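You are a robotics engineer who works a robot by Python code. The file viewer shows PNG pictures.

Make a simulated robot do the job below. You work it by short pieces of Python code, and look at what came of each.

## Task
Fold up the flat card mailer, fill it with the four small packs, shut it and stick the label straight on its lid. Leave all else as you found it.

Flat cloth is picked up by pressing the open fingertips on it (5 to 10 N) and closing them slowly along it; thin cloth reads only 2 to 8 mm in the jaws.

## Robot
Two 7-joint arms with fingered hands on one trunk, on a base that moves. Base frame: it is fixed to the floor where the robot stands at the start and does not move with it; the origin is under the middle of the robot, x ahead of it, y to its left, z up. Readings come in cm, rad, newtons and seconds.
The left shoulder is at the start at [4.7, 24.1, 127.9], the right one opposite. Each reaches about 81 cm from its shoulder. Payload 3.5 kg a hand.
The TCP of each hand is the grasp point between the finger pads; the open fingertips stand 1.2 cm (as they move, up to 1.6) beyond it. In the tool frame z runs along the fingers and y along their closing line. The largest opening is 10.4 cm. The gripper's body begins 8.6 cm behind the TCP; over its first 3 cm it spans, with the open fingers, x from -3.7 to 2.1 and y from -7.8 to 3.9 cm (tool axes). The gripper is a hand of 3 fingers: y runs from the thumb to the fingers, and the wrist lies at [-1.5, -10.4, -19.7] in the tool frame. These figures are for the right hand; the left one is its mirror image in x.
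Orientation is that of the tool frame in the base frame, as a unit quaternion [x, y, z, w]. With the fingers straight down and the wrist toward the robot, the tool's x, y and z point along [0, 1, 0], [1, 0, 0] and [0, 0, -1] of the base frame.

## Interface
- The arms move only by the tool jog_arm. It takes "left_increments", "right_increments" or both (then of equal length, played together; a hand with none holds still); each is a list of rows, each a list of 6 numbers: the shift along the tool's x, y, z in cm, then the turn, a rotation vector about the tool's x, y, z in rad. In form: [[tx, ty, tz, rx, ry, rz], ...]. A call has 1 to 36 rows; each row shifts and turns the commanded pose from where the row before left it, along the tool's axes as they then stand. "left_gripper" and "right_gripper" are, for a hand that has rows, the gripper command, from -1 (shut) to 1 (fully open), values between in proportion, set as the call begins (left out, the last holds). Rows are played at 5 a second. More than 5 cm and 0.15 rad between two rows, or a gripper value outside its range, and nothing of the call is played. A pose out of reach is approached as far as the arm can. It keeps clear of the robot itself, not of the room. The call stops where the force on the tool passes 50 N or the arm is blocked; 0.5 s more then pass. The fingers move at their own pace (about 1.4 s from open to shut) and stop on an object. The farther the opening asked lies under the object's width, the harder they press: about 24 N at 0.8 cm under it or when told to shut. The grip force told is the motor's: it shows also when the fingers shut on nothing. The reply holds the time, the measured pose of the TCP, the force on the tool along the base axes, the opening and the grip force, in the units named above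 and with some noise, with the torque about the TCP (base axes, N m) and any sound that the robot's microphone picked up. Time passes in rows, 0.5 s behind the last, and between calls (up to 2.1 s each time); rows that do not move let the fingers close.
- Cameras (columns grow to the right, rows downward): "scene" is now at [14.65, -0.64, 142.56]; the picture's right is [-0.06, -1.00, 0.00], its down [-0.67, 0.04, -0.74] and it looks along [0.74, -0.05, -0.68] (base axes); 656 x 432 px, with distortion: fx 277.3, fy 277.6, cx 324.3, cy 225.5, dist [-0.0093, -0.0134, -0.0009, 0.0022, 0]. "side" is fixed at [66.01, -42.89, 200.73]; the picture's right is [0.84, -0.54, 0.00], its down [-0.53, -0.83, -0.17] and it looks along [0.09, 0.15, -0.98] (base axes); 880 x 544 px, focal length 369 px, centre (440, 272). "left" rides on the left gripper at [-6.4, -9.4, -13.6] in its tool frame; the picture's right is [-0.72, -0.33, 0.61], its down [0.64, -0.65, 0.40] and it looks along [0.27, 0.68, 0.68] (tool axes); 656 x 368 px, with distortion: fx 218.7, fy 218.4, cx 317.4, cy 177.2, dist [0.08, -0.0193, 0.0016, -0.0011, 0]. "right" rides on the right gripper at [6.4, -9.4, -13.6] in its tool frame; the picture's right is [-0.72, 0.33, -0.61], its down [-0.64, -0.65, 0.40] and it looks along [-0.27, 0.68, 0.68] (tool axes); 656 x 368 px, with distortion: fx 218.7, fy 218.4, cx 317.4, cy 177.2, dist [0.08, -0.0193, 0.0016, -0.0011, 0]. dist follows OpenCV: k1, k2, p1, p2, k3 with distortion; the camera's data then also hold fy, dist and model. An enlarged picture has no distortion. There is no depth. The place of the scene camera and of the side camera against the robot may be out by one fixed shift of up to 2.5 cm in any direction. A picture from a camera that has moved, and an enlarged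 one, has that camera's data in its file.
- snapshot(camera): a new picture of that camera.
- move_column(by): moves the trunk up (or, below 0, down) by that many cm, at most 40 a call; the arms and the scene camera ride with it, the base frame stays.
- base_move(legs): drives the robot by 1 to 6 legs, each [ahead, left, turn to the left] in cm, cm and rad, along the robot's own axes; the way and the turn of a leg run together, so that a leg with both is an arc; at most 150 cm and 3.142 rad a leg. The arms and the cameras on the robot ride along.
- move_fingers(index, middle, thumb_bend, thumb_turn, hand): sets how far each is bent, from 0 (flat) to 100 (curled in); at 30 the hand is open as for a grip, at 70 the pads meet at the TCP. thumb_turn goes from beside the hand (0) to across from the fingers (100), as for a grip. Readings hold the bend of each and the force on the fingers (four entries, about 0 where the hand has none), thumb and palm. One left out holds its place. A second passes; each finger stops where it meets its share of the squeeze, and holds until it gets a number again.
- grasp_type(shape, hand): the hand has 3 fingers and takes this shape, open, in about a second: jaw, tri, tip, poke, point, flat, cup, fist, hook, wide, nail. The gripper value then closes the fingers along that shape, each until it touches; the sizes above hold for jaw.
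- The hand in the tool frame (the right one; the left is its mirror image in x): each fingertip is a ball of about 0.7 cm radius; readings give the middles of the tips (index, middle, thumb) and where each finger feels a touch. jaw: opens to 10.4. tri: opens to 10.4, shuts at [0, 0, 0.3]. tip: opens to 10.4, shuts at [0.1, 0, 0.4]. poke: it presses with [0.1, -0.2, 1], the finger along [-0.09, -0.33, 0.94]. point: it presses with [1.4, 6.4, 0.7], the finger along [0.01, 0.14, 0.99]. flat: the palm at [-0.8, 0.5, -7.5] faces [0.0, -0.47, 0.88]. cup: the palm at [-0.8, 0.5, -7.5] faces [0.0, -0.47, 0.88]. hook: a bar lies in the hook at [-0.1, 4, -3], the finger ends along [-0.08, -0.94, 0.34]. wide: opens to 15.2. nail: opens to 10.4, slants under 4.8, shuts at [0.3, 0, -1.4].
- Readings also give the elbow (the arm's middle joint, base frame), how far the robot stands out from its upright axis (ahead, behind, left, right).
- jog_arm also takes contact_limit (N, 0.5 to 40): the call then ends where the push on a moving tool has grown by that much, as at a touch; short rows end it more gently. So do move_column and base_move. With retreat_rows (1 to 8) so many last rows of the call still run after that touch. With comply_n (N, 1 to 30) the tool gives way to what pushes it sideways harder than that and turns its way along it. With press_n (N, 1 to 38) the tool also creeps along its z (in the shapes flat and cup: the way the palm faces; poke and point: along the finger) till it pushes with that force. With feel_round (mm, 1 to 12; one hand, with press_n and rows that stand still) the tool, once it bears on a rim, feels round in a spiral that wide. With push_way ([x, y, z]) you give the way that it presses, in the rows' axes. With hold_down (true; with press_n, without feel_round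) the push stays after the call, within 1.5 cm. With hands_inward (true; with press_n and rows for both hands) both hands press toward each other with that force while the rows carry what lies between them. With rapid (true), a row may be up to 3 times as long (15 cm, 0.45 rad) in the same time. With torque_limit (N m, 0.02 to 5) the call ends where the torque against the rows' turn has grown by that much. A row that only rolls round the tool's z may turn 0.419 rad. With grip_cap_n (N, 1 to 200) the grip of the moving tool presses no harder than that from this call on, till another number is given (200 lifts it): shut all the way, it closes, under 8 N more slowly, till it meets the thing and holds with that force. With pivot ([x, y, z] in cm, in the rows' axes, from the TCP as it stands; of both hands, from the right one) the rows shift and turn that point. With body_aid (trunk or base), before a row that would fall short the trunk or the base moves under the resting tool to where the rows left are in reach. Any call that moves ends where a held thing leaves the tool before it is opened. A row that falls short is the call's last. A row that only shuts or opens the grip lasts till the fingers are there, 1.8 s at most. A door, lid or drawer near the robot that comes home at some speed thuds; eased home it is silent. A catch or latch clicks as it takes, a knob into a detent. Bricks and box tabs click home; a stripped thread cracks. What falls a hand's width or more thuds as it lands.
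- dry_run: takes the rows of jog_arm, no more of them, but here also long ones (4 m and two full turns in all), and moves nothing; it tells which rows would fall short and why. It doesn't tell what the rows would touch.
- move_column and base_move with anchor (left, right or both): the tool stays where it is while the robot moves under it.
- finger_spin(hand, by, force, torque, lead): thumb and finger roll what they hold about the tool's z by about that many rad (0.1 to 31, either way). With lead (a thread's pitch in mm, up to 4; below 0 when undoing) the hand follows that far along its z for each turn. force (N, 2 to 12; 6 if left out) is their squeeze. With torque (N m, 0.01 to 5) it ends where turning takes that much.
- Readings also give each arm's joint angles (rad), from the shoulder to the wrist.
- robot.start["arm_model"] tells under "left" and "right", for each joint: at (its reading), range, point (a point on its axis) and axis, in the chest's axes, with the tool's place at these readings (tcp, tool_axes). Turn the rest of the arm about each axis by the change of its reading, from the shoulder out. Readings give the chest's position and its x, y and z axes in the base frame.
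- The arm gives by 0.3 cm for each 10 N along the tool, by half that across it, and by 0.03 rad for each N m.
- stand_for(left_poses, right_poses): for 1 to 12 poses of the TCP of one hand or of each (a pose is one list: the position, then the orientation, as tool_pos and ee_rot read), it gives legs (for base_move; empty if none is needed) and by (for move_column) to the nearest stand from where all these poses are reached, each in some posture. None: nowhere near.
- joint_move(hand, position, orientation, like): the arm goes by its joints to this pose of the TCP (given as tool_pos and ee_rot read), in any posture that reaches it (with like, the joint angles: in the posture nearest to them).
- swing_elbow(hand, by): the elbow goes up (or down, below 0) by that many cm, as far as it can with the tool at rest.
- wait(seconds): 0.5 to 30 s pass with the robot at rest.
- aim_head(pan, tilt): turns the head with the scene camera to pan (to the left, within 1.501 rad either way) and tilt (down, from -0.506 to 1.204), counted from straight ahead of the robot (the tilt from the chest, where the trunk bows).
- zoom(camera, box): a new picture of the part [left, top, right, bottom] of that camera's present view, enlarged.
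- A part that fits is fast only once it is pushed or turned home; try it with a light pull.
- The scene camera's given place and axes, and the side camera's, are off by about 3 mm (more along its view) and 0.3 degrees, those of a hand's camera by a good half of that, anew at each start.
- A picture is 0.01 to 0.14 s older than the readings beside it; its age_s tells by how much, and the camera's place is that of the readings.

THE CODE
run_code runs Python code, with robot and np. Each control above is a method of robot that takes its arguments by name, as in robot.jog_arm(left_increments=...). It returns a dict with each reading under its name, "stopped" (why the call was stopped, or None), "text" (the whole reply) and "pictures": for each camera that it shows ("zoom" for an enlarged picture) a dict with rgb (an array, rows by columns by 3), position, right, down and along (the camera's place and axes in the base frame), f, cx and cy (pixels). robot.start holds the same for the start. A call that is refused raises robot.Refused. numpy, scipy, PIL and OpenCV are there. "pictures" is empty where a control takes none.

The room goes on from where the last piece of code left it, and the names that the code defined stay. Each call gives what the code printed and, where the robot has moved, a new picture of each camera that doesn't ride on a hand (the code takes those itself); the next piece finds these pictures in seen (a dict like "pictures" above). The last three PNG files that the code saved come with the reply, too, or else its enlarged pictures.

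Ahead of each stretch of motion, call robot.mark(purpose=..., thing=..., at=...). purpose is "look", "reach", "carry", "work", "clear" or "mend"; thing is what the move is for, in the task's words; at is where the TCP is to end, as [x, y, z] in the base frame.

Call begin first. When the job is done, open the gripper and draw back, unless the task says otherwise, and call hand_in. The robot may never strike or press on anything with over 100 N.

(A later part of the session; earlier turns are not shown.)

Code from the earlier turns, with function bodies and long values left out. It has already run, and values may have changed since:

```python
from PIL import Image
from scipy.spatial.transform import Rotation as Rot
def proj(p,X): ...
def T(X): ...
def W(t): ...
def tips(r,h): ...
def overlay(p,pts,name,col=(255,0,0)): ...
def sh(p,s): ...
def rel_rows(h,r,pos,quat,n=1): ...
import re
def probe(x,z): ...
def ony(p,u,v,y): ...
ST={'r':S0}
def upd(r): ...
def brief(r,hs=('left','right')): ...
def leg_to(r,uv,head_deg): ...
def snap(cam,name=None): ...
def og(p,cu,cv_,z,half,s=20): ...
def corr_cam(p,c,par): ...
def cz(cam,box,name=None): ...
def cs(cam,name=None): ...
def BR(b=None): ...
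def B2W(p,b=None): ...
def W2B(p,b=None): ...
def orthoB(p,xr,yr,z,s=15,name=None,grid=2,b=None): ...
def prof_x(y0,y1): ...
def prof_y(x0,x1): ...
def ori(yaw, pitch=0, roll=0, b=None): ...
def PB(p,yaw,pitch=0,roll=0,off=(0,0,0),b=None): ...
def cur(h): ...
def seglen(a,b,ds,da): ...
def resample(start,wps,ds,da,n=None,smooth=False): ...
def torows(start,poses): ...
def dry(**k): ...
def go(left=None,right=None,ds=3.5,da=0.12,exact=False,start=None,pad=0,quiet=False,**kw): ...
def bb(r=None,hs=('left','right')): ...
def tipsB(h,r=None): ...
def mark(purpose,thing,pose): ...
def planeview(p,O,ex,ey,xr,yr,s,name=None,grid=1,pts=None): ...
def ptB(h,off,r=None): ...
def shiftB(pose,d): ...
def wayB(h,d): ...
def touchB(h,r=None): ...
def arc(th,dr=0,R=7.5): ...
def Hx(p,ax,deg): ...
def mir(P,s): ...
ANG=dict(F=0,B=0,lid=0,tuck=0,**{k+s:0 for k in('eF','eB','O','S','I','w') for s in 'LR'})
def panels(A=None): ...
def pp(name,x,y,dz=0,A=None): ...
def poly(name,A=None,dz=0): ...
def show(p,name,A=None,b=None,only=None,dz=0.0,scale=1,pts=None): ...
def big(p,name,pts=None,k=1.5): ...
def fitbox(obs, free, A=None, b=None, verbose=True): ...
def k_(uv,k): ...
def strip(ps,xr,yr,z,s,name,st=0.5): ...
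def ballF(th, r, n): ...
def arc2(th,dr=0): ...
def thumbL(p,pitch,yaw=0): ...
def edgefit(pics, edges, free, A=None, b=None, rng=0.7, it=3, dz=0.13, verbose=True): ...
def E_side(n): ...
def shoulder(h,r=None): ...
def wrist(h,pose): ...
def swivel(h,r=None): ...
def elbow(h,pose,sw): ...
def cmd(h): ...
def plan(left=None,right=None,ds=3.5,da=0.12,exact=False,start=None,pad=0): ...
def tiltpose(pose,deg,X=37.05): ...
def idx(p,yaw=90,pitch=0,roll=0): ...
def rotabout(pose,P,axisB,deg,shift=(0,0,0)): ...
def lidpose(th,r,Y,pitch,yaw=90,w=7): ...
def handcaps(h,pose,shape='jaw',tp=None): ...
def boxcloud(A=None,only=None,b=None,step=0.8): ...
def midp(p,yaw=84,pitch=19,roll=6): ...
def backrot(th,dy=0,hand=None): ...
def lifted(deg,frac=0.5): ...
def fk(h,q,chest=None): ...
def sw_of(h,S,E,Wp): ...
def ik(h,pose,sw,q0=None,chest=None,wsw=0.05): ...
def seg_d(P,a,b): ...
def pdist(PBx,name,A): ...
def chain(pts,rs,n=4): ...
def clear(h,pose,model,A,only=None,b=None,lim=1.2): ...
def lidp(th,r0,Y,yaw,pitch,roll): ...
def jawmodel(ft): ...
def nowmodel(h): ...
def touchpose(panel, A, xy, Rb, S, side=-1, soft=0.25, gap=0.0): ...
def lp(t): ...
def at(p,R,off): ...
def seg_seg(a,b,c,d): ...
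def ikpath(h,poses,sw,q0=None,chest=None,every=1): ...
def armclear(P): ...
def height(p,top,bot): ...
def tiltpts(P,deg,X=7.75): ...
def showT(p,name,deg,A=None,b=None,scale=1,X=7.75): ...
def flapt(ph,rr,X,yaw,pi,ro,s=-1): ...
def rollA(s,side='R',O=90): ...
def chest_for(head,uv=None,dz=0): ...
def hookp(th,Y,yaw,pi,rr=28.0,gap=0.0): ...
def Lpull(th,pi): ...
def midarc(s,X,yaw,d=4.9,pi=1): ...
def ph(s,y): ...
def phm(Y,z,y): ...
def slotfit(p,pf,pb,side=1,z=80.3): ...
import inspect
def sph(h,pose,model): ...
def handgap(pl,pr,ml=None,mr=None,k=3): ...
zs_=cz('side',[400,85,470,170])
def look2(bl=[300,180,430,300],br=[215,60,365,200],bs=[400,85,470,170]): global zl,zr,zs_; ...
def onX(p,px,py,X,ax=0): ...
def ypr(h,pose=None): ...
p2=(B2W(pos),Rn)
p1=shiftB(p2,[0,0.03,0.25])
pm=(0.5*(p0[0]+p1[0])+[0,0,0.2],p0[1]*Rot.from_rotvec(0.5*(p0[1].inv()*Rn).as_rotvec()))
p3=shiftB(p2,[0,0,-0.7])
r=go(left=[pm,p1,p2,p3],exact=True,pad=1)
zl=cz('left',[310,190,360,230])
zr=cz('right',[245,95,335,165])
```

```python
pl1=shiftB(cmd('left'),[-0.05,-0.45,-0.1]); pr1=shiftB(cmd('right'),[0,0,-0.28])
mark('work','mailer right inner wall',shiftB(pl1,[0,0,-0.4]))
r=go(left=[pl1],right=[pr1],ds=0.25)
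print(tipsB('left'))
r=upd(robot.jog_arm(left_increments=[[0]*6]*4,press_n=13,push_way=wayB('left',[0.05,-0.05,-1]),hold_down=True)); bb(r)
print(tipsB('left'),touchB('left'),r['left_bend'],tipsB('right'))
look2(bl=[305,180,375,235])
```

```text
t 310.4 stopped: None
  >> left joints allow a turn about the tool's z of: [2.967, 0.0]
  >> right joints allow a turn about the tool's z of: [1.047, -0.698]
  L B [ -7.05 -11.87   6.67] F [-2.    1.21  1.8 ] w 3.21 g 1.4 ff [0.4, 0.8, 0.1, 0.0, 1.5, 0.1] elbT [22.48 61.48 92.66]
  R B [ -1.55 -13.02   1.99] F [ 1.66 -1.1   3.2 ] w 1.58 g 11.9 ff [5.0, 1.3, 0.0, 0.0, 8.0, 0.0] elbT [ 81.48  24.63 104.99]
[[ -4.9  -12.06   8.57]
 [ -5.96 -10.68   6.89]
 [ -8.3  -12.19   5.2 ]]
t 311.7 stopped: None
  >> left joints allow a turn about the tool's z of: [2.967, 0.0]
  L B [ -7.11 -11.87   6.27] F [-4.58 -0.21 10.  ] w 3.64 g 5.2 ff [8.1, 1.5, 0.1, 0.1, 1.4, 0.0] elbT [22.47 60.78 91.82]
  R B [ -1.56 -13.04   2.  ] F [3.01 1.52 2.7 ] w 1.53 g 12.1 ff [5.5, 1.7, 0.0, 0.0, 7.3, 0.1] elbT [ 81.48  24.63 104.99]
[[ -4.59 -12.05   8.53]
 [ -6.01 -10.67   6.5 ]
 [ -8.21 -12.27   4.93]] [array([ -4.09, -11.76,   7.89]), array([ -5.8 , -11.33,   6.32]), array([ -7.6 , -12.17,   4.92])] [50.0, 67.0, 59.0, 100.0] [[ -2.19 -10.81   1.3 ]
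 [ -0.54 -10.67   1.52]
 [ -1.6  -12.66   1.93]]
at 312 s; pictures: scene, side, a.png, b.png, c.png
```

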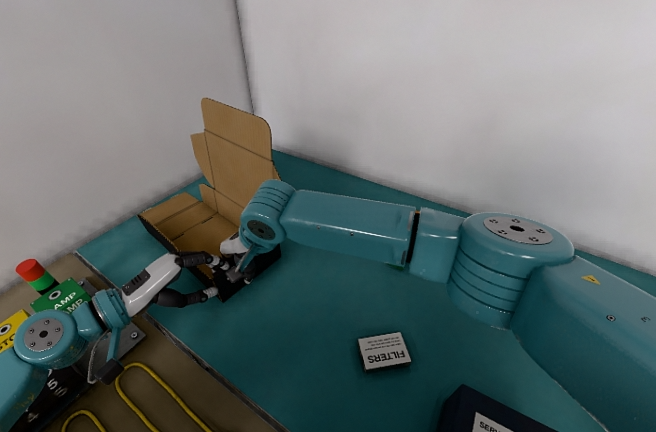

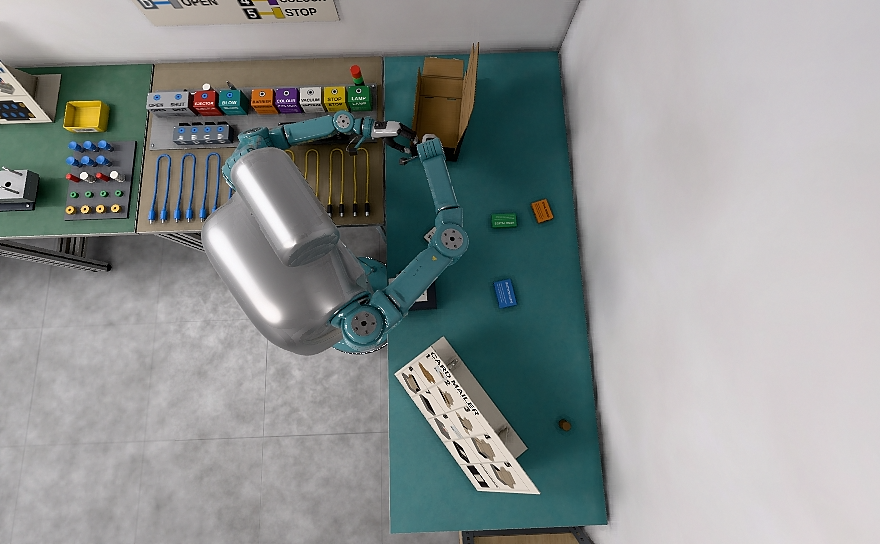

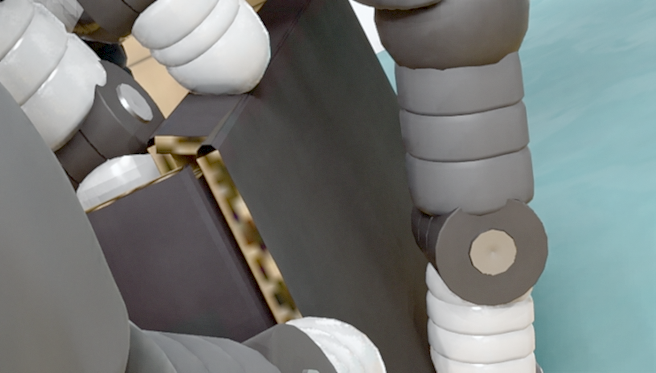

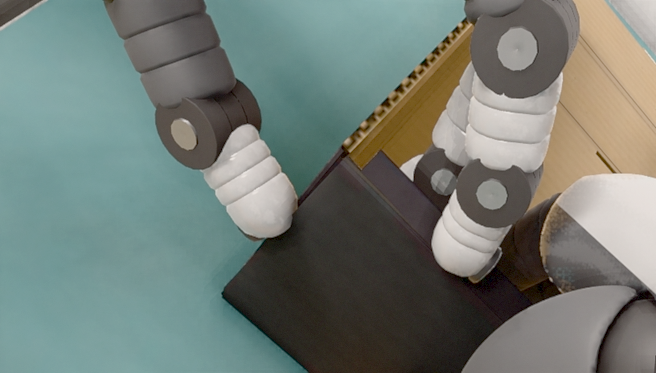

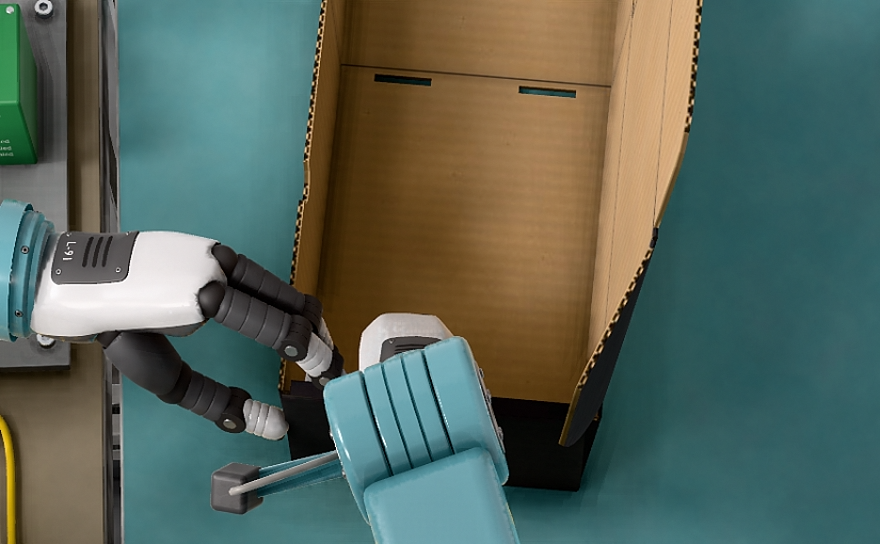

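```python
mark('work','mailer right inner wall',cur('left'))
r=upd(robot.move_fingers(index=52,middle=72,hand='left')); bb(r); print(tipsB('left'),touchB('left'),r['left_bend'])
look2(bl=[305,180,375,235])
```

```text
t 312.6 stopped: None
  L B [ -7.08 -11.91   6.35] F [-0.24  1.09 11.9 ] w 3.63 g 8.8 ff [10.2, 3.2, 0.0, 0.1, 3.8, 0.1] elbT [22.76 60.56 91.75]
  R B [ -1.55 -13.05   2.01] F [ 1.69 -0.82  3.8 ] w 1.5 g 12.5 ff [5.7, 1.9, 0.1, 0.0, 8.0, 0.1] elbT [ 81.48  24.63 104.99]
[[ -4.7  -12.16   8.48]
 [ -6.65 -10.59   6.33]
 [ -8.33 -12.27   4.83]] [array([ -4.12, -11.86,   8.01]), array([ -6.33, -11.35,   5.94]), array([ -7.75, -12.3 ,   4.88])] [51.0, 71.0, 58.0, 100.0]
at 313 s; pictures: scene, side, a.png, b.png, c.png
```

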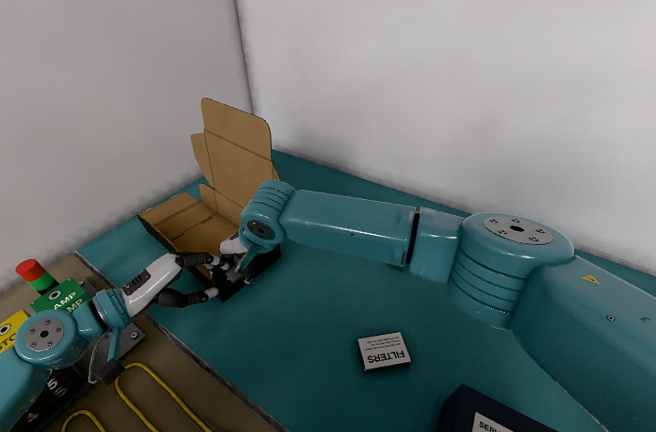

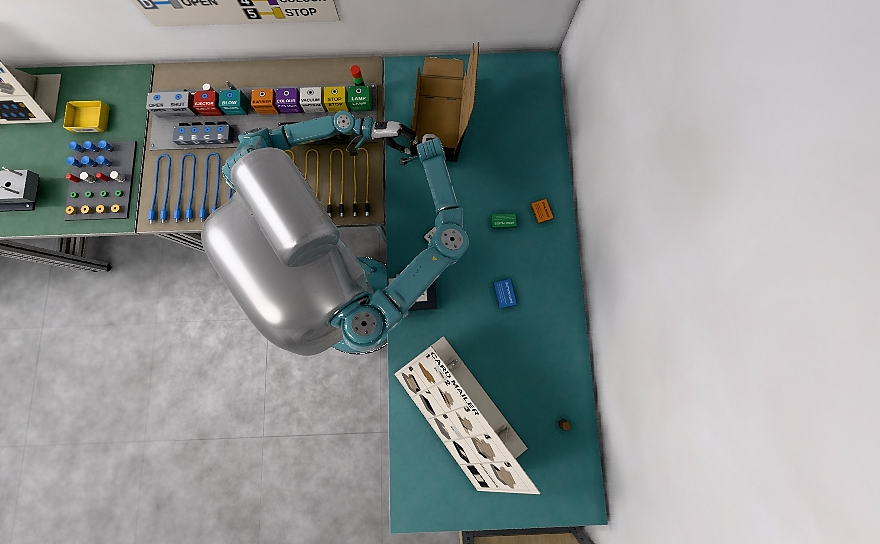

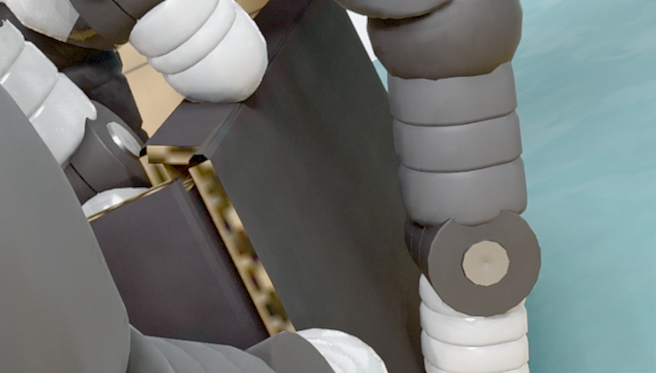

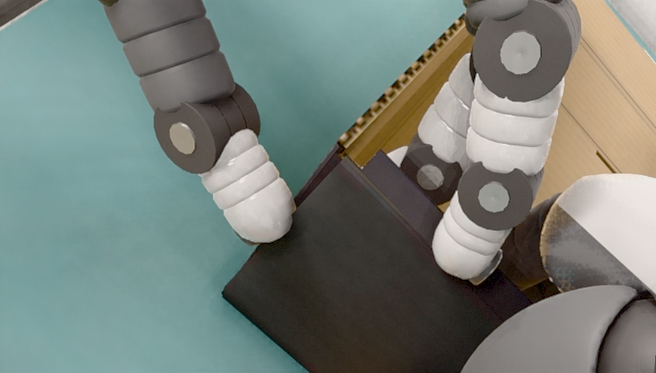

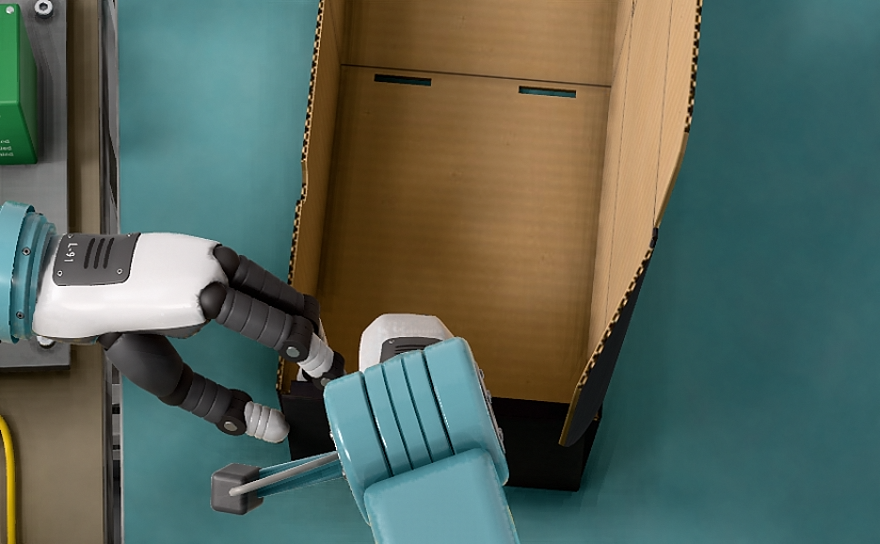

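```python
ft=np.array(ST['r']['left_fingertips']); print(ft,ypr('left'))
def frameB(y,zY):
    y=np.array(y,float); y/=np.linalg.norm(y)
    best=None
    for t in np.linspace(-np.pi,np.pi,7201):
        z=np.array([np.sqrt(1-zY**2)*np.cos(t),zY,np.sqrt(1-zY**2)*np.sin(t)])
        if z[2]<0 and (best is None or abs(z@y)<best[0]): best=(abs(z@y),z)
    z=best[1]-(best[1]@y)*y; z/=np.linalg.norm(z)
    return BR()*Rot.from_matrix(np.c_[np.cross(y,z),y,z])
A=dict(ANG,F=90,B=84,SR=65,IR=115,lid=0,tuck=0)
for y,zY,fts in (((0.82,0.08,0.57),-0.55,[[-0.58,3.0,0.42],[1.1,0.6,0.38],[0,-2.2,0.25]]),((0.8,0.08,0.6),-0.5,[[-0.58,3.0,0.42],[1.1,0.6,0.38],[0,-2.2,0.25]])):
    Rn=frameB(y,zY); Q=(BR().inv()*Rn).apply(fts)
    pos=np.array([-8.42-Q[2,0],-10.72-Q[1,1],8.55-Q[0,2]]); pz=(B2W(pos),Rn)
    ml=jawmodel(np.array(fts)*[-1,1,1])
    print(pos.round(2),(Q+pos).round(2).tolist(),'wrist',T(pz[0]+Rn.apply([1.5,-10.4,-19.7])),np.degrees((cur('left')[1].inv()*Rn).magnitude()))
    print('  ',handgap(pz,cur('right'),ml)); print('  ',clear('left',pz,ml,A,only=['F','IR','SR','OR'],lim=0.7))
    dry(left=[pz],ds=1,da=0.06)
print('now',handgap(cur('left'),cur('right')),clear('left',cur('left'),nowmodel('left'),A,only=['F','IR','SR','OR'],lim=0.7))
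```

```text
[[-0.75  3.09  0.36]
 [ 1.28  0.51  0.05]
 [ 0.02 -1.99  0.18]] {'x': array([ 0.03,  0.96, -0.27]), 'y': array([0.69, 0.17, 0.7 ]), 'z': array([ 0.72, -0.2 , -0.66])}
[ -6.75 -11.47   6.84] [[-4.23, -11.95, 8.55], [-5.78, -10.72, 6.39], [-8.42, -11.79, 5.42]] wrist [53.82 75.95 93.18] 23.343974191981104
   Lindex2/Rbody0:-0.01 Lmiddle4/Rindex8:0.07 Lmiddle3/Rindex8:0.11
   index0/IR:-0.09i index0/SR:-0.11o index0/OR:0.05i middle0/IR:-0.11o middle1/SR:0.42i middle0/OR:0.51i thumb0/F:-0.13o thumb0/IR:0.23i thumb0/OR:-0.21i
7 rows: every row is in reach
left fingertips at the last pose, as now bent (base frame): [[95.2, 12.5, 88.7], [94.7, 14.8, 86.5], [92.2, 15.3, 85.6]]
[ -6.8  -11.53   6.78] [[-4.32, -12.0, 8.55], [-5.85, -10.72, 6.4], [-8.42, -11.83, 5.3]] wrist [53.1  75.02 93.06] 19.771502400211975
   Lindex2/Rbody0:0.15 Lindex1/Rbody0:0.26 Lmiddle3/Rindex8:0.34
   index0/IR:-0.06i index0/SR:-0.09o index0/OR:0.05i middle0/IR:-0.11o middle1/SR:0.37i middle0/OR:0.51i thumb0/F:-0.13o thumb0/IR:0.25i thumb0/OR:-0.22i
6 rows: every row is in reach
left fingertips at the last pose, as now bent (base frame): [[95.1, 12.5, 88.7], [94.7, 14.8, 86.5], [92.1, 15.2, 85.5]]
now Lindex1/Rbody0:0.83 Lindex2/Rbody0:0.90 Lindex0/Rbody0:1.04 index0/IR:0.00i index0/SR:-0.09o index0/OR:-0.03o middle0/F:0.13i middle0/IR:0.02o middle1/SR:0.31i middle0/OR:0.64i thumb0/F:-0.05o thumb0/IR:0.39i thumb0/OR:-0.35o
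at 313 s; pictures: scene, side
```

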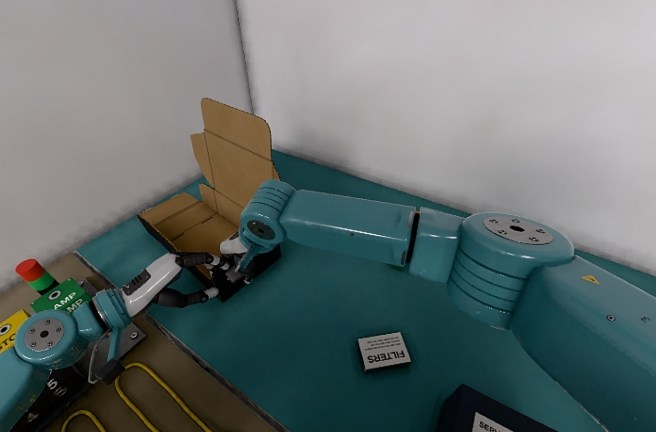

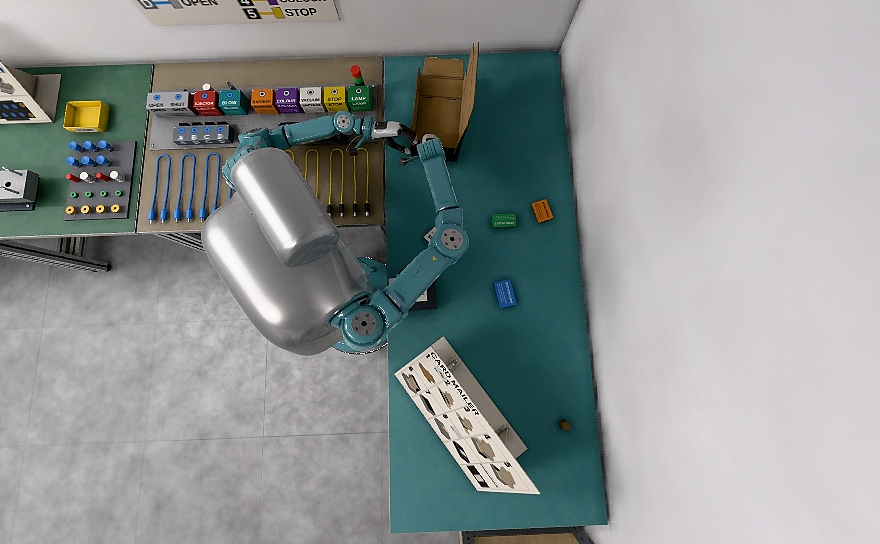

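```python
fts=[[-0.6,3.1,0.4],[1.1,0.5,0.15],[0,-2.15,0.22]]; ml=jawmodel(np.array(fts)*[-1,1,1])
for y,zY in (((0.74,0.0,0.67),-0.5),((0.76,0.02,0.65),-0.5)):
    Rn=frameB(y,zY); Q=(BR().inv()*Rn).apply(fts)
    pos=np.array([-8.4-Q[2,0],-10.85-Q[1,1],8.45-Q[0,2]]); pz=(B2W(pos),Rn)
    print(pos.round(2),(Q+pos).round(2).tolist(),'wrist',T(pz[0]+Rn.apply([1.5,-10.4,-19.7])),np.degrees((cur('left')[1].inv()*Rn).magnitude()))
    print('  ',handgap(pz,cur('right'),ml)); print('  ',clear('left',pz,ml,A,only=['F','IR','SR','OR'],lim=0.7))
    dry(left=[pz],ds=1,da=0.06)
```

```text
[ -6.93 -11.73   6.4 ] [[-4.6, -12.45, 8.45], [-6.11, -10.85, 6.24], [-8.4, -11.84, 4.82]] wrist [53.16 75.66 91.51] 20.627824007456528
   Lindex2/Rbody0:0.57 Lmiddle4/Rindex8:0.61 Lindex1/Rbody0:0.67
   index0/IR:0.23i index0/SR:0.01o index0/OR:0.01o middle0/F:0.67i middle0/IR:-0.24o middle1/SR:0.22i middle0/OR:0.38i thumb0/F:-0.14o thumb0/IR:0.25i thumb0/OR:-0.25i
7 rows: every row is in reach
left fingertips at the last pose, as now bent (base frame): [[94.5, 12.3, 88.5], [94.5, 14.7, 86.2], [92.1, 15.2, 85.0]]
[ -6.89 -11.74   6.46] [[-4.5, -12.39, 8.45], [-6.08, -10.85, 6.26], [-8.4, -11.89, 4.92]] wrist [53.16 75.44 91.95] 20.252617484221417
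   Lindex2/Rbody0:0.42 Lmiddle4/Rindex8:0.48 Lindex1/Rbody0:0.55
   index0/IR:0.18i index0/SR:-0.01o index0/OR:-0.01o middle0/F:0.70i middle0/IR:-0.24o middle1/SR:0.23i middle0/OR:0.38i thumb0/F:-0.14o thumb0/IR:0.27i thumb0/OR:-0.26i
6 rows: every row is in reach
left fingertips at the last pose, as now bent (base frame): [[94.7, 12.3, 88.5], [94.5, 14.7, 86.3], [92.1, 15.2, 85.1]]
at 313 s; pictures: scene, side
```

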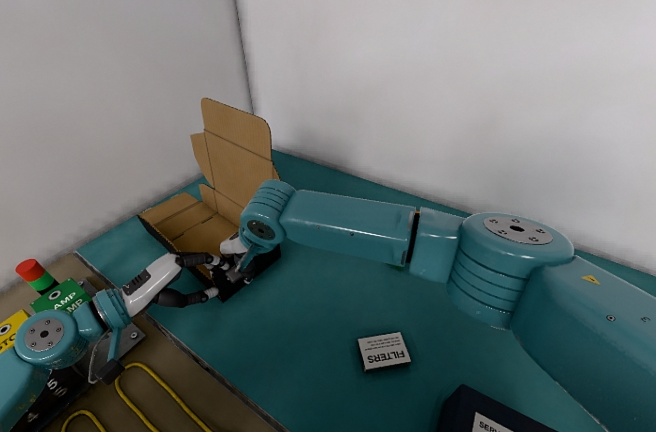

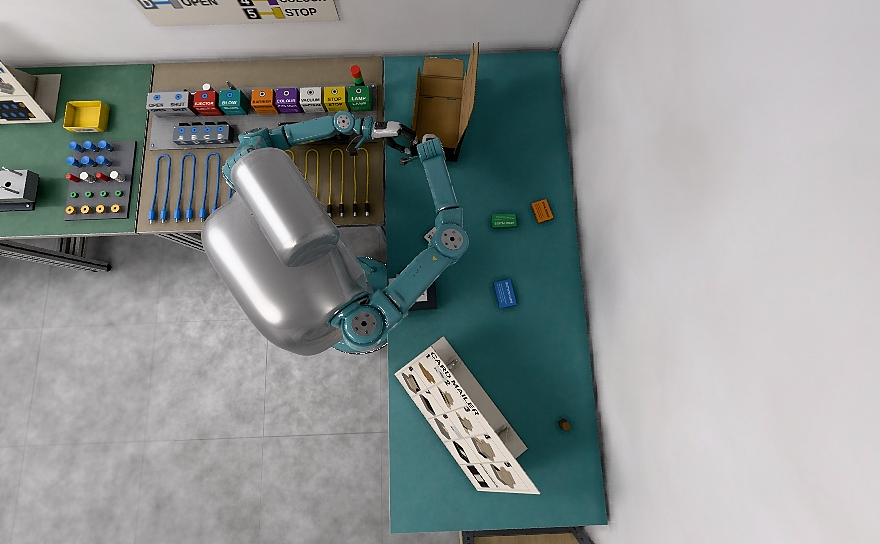

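```python
def gor(left=None,right=None,ds=3.5,da=0.12,exact=False,start=None,pad=0,**kw):
    # like go, but goes on after a false 'held thing left' alarm
    rows,P=plan(left,right,ds,da,exact,start,pad)
    r=upd(robot.jog_arm(**rows,**kw))
    for _ in range(2):
        m=re.search(r'stopped in row (\d+).*held thing left',r.get('stopped') or '')
        if not m: break
        print('  (alarm:',r['stopped'][:50],')')
        k=max(0,min(int(m.group(1))-2,min(len(v) for v in P.values())-1)); P={h:v[k:] for h,v in P.items()}
        rows,_=plan(P.get('left'),P.get('right'),ds,da,False,None,pad)
        kw={a:b for a,b in kw.items() if 'gripper' not in a}
        r=upd(robot.jog_arm(**rows,**kw))
    bb(r); return r
Rn=frameB((0.76,0.04,0.65),-0.52); Q=(BR().inv()*Rn).apply(fts)
pos=np.array([-8.4-Q[2,0],-10.85-Q[1,1],8.45-Q[0,2]]); pz=(B2W(pos),Rn); print((Q+pos).round(2))
w1=shiftB(cur('left'),[-0.25,0.1,0.15]); w2=shiftB(pz,[-0.35,0.1,0.3]); w3=shiftB(pz,[0.2,0,0.2]); w4=shiftB(pz,[0.2,0,-0.5])
mark('mend','mailer right inner wall',w4)
r=gor(left=[w1,w2,w3,w4],ds=0.5,da=0.09,pad=1)
print(tipsB('left'),touchB('left'),r['left_bend'],r['left_fingertips'])
look2(bl=[295,175,375,240])
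```

```text
[[ -4.5  -12.33   8.45]
 [ -6.08 -10.85   6.21]
 [ -8.4  -11.93   4.9 ]]
  (alarm: stopped in row 4 (left hand): the held thing left  )
t 315.6 stopped: None
  >> left joints allow a turn about the tool's z of: [2.269, -0.524]
  L B [ -6.57 -11.79   6.35] F [-3.89  1.49  5.6 ] w 3.53 g 4.4 ff [2.1, 3.5, 0.0, 0.0, 3.8, 0.0] elbT [28.78 62.31 91.45]
  R B [ -1.47 -13.04   2.02] F [3.2  1.29 0.9 ] w 1.49 g 12.0 ff [5.5, 2.1, 0.0, 0.0, 7.3, 0.1] elbT [ 81.48  24.63 104.99]
[[ -4.2  -12.3    8.42]
 [ -6.6  -10.74   5.96]
 [ -7.99 -12.14   5.09]] [array([ -4.14, -12.13,   7.94]), array([ -6.53, -11.43,   5.43]), array([ -7.43, -12.  ,   5.02])] [51.0, 74.0, 59.0, 100.0] [[-0.57, 3.12, 0.33], [1.05, -0.23, -0.33], [-0.21, -1.92, 0.16]]
at 316 s; pictures: scene, side, a.png, b.png, c.png
```

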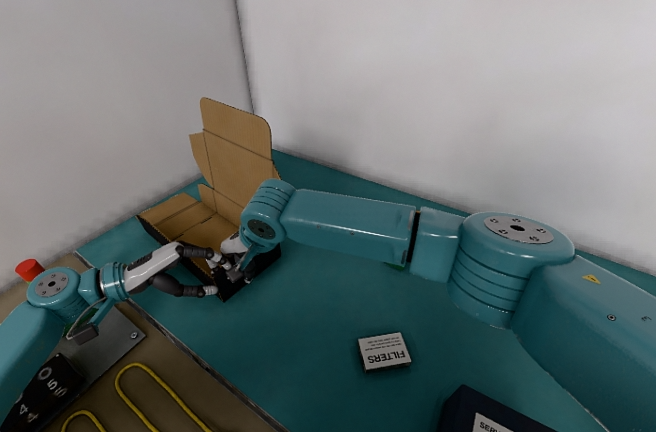

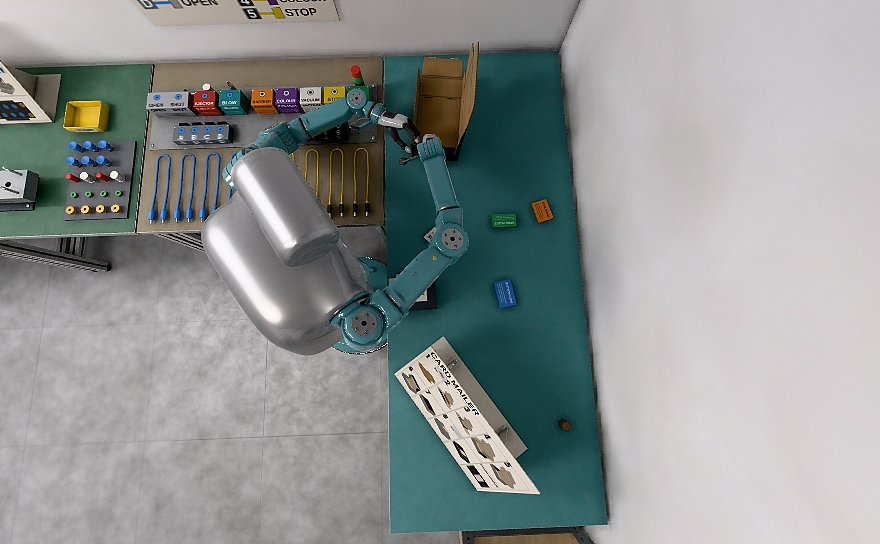

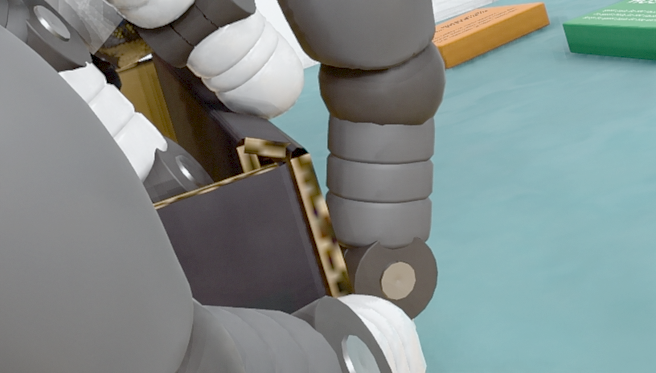

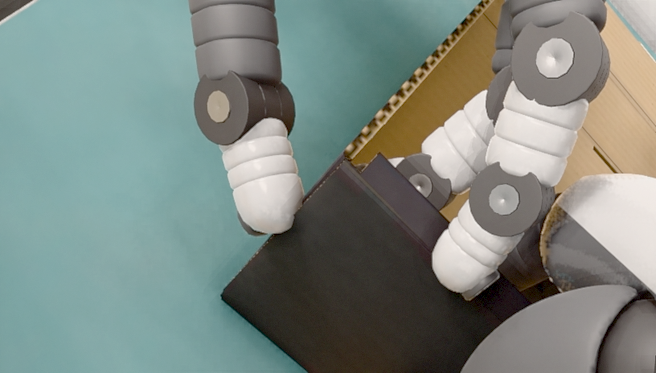

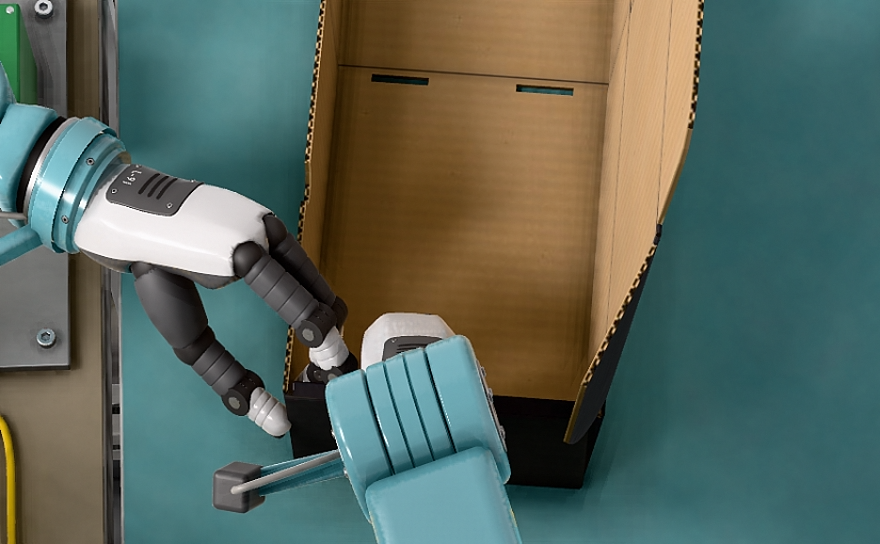

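```python
mark('work','mailer right inner wall',cur('left'))
r=upd(robot.jog_arm(left_increments=[[0]*6]*3,press_n=12,push_way=wayB('left',[0.0,0,-1]),hold_down=True)); bb(r,hs=('left',))
zl0=cz('left',[295,175,375,240])
mark('clear','mailer right wall',cur('right'))
r=upd(robot.move_fingers(index=50,middle=51,thumb_bend=68,hand='right')); bb(r)
print(tipsB('left'),touchB('left'),r['left_bend'],r['left_fingertips'],tipsB('right'))
look2(bl=[295,175,375,240])
Image.fromarray(np.asarray(zl0['rgb']).astype(np.uint8)).point(lambda v:255*(v/255)**0.55).save('d.png')
I=Image.new('RGB',(1312,373)); I.paste(Image.open('d.png'),(0,0)); I.paste(Image.open('a.png'),(656,0)); I.save('a.png')
Image.open('b.png').save('b.png'); Image.open('c.png').save('c.png')
```

```text
t 316.7 stopped: None
  >> left joints allow a turn about the tool's z of: [2.094, -0.524]
  L B [ -6.84 -11.72   6.07] F [-1.86  0.56  8.8 ] w 3.64 g 9.7 ff [9.8, 6.5, 0.0, 0.0, 3.0, 0.0] elbT [28.64 62.02 91.7 ]
t 318.0 stopped: None
  L B [ -6.74 -11.62   5.94] F [-3.17 -1.01  9.1 ] w 3.8 g 6.2 ff [5.9, 4.0, 0.0, 0.1, 2.2, 0.1] elbT [28.89 62.15 91.38]
  R B [ -1.73 -13.03   2.03] F [-0.53 -0.94 -0.4 ] w 2.86 g 0.1 ff [0.0, 0.0, 0.0, 0.0, 0.1, 0.0] elbT [ 81.48  24.63 104.99]
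[[ -4.3  -12.32   8.18]
 [ -6.77 -10.57   5.56]
 [ -8.16 -11.96   4.67]] [array([ -4.28, -11.93,   7.81]), array([ -6.76, -11.19,   5.03]), array([ -7.6 , -11.65,   4.65])] [50.0, 74.0, 59.0, 100.0] [[-0.76, 3.28, 0.36], [1.05, -0.23, -0.33], [-0.21, -1.92, 0.16]] [[ -2.47  -9.83   1.33]
 [ -0.72  -9.8    1.26]
 [ -1.69 -14.03   1.79]]
at 318 s; pictures: scene, side, a.png, b.png, c.png
```

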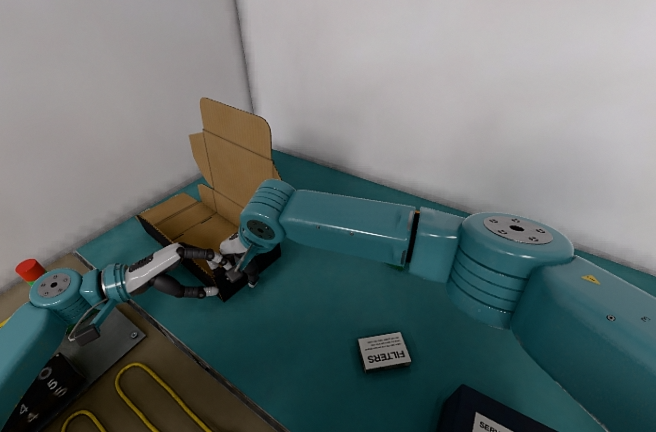

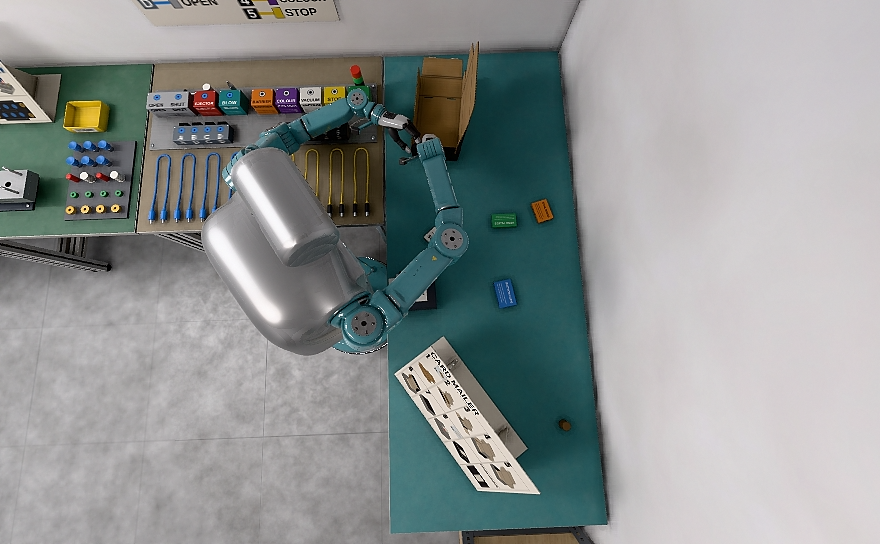

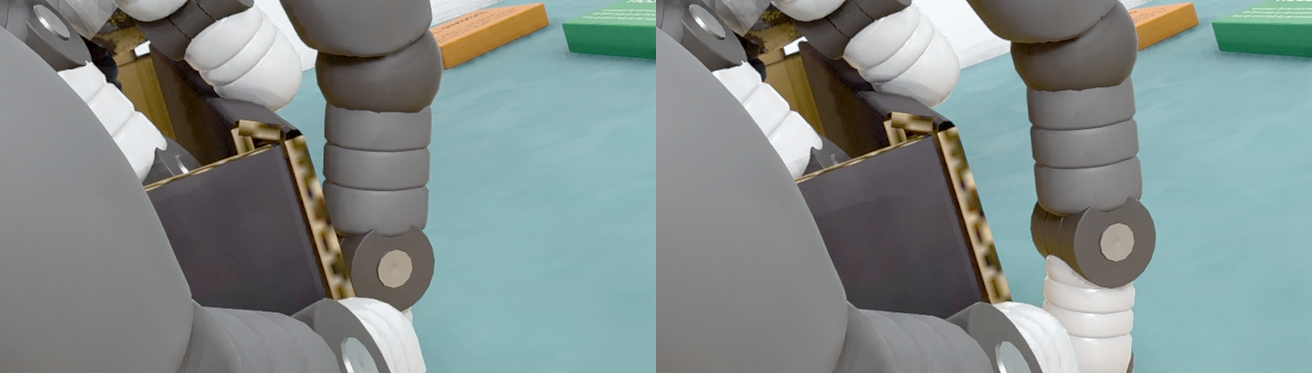

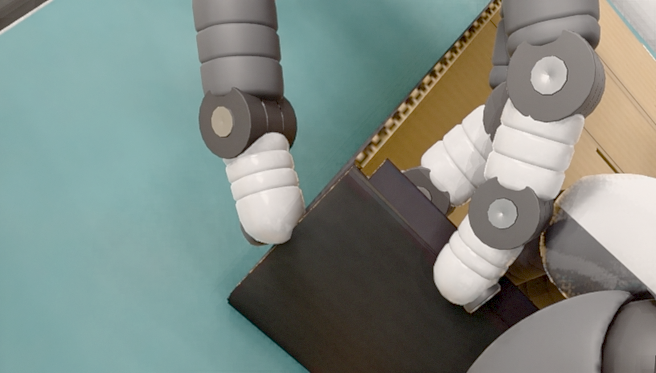

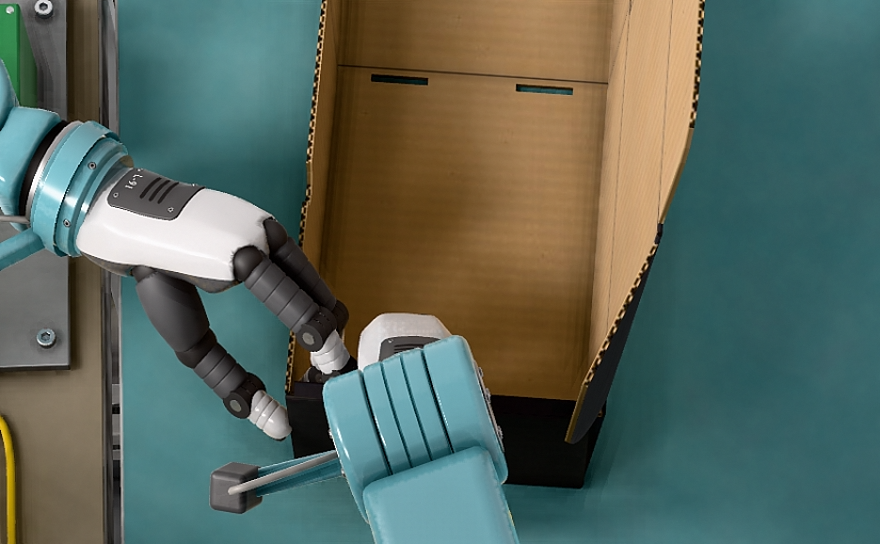

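```python
BOX=slotfit(zs_,(399.5,79.5),(544.5,90.5))
A=dict(ANG,F=89,B=83.5,SR=65,IR=115,lid=0,tuck=0,wR=22)
show(zs_,'c.png',A,only=['F','B','OR','SR','base','lid','tuck','wR'])
Mn=nowmodel('right'); pr0=cmd('right'); print(W2B(pr0[0]))
S_=np.vstack([Mn['index'][:2],Mn['middle'][:2]])
for yaw,pit in ((120,45),(130,40),(135,35)):
    Rb=ori(yaw,pit); pT=touchpose('B',A,(13.6,-10.7),Rb,S_)
    print(yaw,pit,W2B(pT[0]),clear('right',pT,Mn,A),T(pT[0]+pT[1].apply([-1.5,-10.4,-19.7])))
Rb=ori(128,42); pT=touchpose('B',A,(13.6,-10.7),Rb,S_)
w1=shiftB(pr0,[0.2,0,4]); w2=shiftB(pr0,[0.4,-0.5,8.4]); 
w3=PB([1.5,-19,11.5],100,5); w4=PB([7,-23,9],115,28); w5=shiftB(pT,[2.2,-4.0,0.3]); w6=shiftB(pT,[1.0,-0.5,0])
wps=[w1,w2,w3,w4,w5,w6]
PP=resample(pr0,wps,1.5,0.08)
for q in PP: print(W2B(q[0]),clear('right',q,Mn,A,only=['wR','lid','B','SR','OR','IR'],lim=0.9),'|',handgap(cur('left'),q,k=1))
dry(right=wps+[pT],ds=3.5,da=0.12)
```

```text
len 8.12 u,v,a [78.66 73.56] -4.89
[ -1.86 -13.01   1.94]
120 45 [ 10.93 -12.46   3.41] index2/B:-0.00o index2/lid:0.06o index2/eBR:0.09i index2/OR:0.85i index2/SR:1.10i index2/IR:1.06o index2/wR:0.14o middle4/lid:1.09o middle4/wR:1.15o [98.88 41.59 89.99]
130 40 [ 11.34 -12.3    3.63] index0/B:-0.00o index2/lid:0.04o index2/eBR:0.17i index2/OR:0.94i index2/SR:1.13i index2/IR:1.09o index2/wR:0.09o middle2/B:1.10o middle4/lid:0.79o middle4/wR:1.07o [102.01  44.32  92.04]
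135 35 [ 11.62 -12.25   3.83] index2/B:-0.03o index2/lid:-0.03o index2/eBR:0.20i index2/OR:0.96i index2/SR:1.11i index2/IR:1.07o index3/wR:-0.02o middle2/B:0.90o middle4/lid:0.47o middle4/wR:1.03o [103.11  46.18  94.  ]
[ -1.78 -13.01   3.4 ] index0/IR:0.82o middle0/IR:0.82o | Lmiddle4/Rindex7:0.38
[ -1.71 -13.01   4.86] index0/IR:0.82o middle0/IR:0.82o | Lmiddle4/Rindex6:0.58
[ -1.64 -13.05   6.32] index0/IR:0.77o middle0/IR:0.78o | Lmiddle4/Rindex5:0.85
[ -1.57 -13.22   7.78] index0/SR:0.84i index0/IR:0.61o middle0/SR:0.88i middle0/IR:0.61o | Lmiddle4/Rindex3:0.96
[ -1.51 -13.38   9.23] index0/SR:0.57i index0/IR:0.57o middle0/SR:0.55i middle0/IR:0.55o | Lmiddle4/Rindex2:1.20
[ -1.29 -13.81  10.4 ]  | Lindex2/Rindex0:1.59
[ -0.61 -15.08  10.67]  | Lindex1/Rindex0:2.06
[  0.07 -16.35  10.94]  | Lindex1/Rindex0:2.96
[  0.75 -17.61  11.21]  | Lindex0/Rindex0:4.10
[  1.44 -18.88  11.47]  | Lindex0/Rindex0:5.32
[  2.31 -19.59  11.13]  | Lindex0/Rindex0:6.22
[  3.21 -20.25  10.72]  | Lindex0/Rindex0:7.13
[  4.11 -20.9   10.31]  | Lindex0/Rindex0:8.09
[  5.01 -21.55   9.91]  | Lindex0/Rindex0:9.09
[  5.91 -22.2    9.5 ] middle4/wR:0.52i | Lindex0/Rindex0:10.13
[  6.8  -22.86   9.09]  | Lindex0/Rindex0:11.21
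[  7.7  -22.28   8.44] middle4/wR:0.54o | Lindex0/Rindex0:11.49
[  8.58 -21.36   7.73] middle4/wR:0.56o | Lindex0/Rindex0:11.67
[  9.47 -20.43   7.03]  | Lindex0/Rindex0:11.98
[ 10.36 -19.51   6.32]  | Lindex0/Rindex0:12.43
[ 11.25 -18.59   5.61]  | Lindex0/Rindex0:12.98
[ 12.14 -17.67   4.9 ]  | Lindex0/Rindex0:13.64
[ 13.03 -16.74   4.19]  | Lindex0/Rindex0:14.39
[ 13.19 -15.58   3.79]  | Lindex0/Rindex0:14.44
[ 12.71 -14.2    3.67]  | Lindex0/Rindex0:13.92
[ 12.24 -12.81   3.56]  | Lindex0/Rindex1:13.48
13 rows: right hand would fall short: row 12, 13 (row 12: the arm is stretched; short by 1.3 cm and 0.035 rad; the last pose is in reach with the trunk moved by -10.0 cm; with body_aid the robot looks for a place from which the rows are in reach)
right fingertips at the last pose, as now bent (base frame): [[106.8, 5.2, 85.5], [108.5, 5.1, 85.4], [107.4, 1.9, 82.6]]
at 318 s; pictures: scene, side, c.png
```

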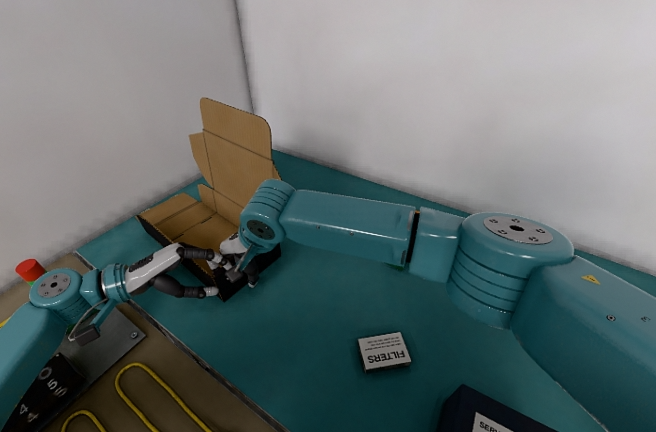

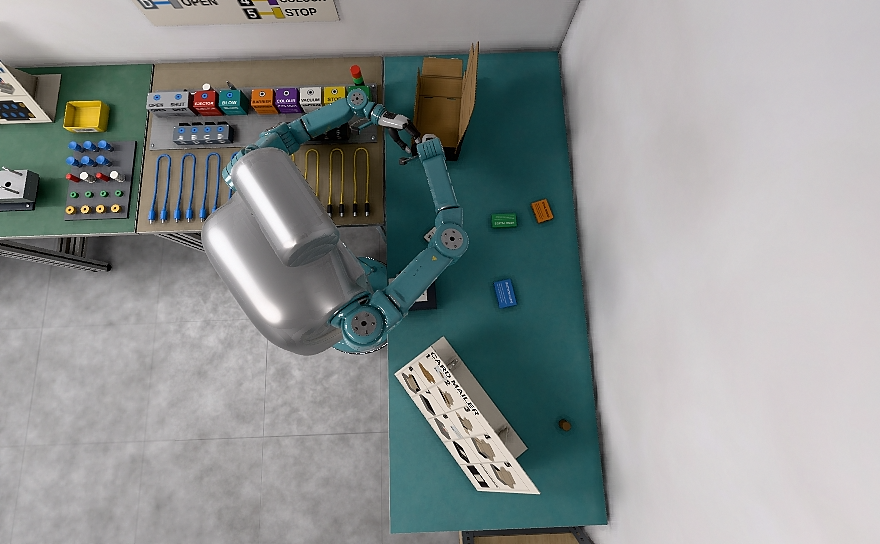

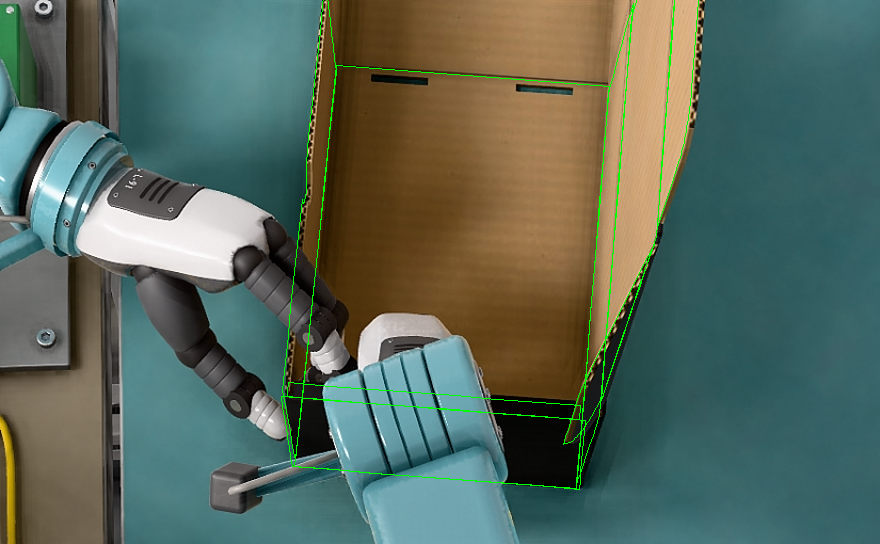

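```python
S_=np.vstack([Mn['index'][:4],Mn['middle'][:2]])
Rb=ori(109,42); pT=touchpose('B',A,(13.6,-10.7),Rb,S_)
print(W2B(pT[0]),clear('right',pT,Mn,A),T(pT[0]+pT[1].apply([-1.5,-10.4,-19.7])))
pE=touchpose('B',dict(A,B=90),(13.6,-10.7),Rb,S_); print(W2B(pE[0]),clear('right',pE,Mn,dict(A,B=90)))
w3=PB([1.2,-19.5,11.2],98,5); w4=PB([7,-24,8],104,26); w5=shiftB(pT,[1.6,-5.5,0.4]); w6=shiftB(pT,[0.9,-0.3,0])
wps=[w1,w2,w3,w4,w5,w6]
PP=resample(pr0,wps,1.5,0.08)
for q in PP[8:]: print(W2B(q[0]),clear('right',q,Mn,A,only=['wR','lid','B','SR','OR','IR'],lim=1.3))
dry(right=wps+[pT],ds=3.5,da=0.12)
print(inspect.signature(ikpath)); 
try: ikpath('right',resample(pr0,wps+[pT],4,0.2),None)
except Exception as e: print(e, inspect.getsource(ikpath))
```

```text
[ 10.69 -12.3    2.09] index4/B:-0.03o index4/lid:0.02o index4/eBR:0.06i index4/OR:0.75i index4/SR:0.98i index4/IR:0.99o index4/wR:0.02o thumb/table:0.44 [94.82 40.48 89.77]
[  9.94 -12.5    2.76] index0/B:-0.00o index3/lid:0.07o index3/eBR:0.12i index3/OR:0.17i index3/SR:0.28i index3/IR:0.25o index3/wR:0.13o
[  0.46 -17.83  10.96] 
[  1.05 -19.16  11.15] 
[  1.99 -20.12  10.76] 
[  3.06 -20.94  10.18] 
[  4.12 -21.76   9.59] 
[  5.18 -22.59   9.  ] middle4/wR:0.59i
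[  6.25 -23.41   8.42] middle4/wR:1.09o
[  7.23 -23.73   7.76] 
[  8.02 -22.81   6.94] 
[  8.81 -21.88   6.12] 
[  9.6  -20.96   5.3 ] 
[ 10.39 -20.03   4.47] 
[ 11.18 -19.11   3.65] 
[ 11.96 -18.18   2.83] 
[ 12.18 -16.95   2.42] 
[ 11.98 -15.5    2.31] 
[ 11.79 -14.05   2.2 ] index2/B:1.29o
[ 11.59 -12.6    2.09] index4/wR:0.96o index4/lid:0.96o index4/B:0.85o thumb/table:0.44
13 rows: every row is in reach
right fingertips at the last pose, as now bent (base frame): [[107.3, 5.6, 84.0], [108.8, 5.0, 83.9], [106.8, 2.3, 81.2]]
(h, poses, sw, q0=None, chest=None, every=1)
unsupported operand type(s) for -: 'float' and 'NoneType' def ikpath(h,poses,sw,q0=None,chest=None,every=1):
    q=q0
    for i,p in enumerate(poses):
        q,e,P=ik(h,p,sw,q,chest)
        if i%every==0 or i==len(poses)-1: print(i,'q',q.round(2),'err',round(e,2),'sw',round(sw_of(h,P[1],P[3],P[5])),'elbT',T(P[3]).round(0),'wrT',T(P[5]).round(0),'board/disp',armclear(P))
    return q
at 318 s; pictures: scene, side
```

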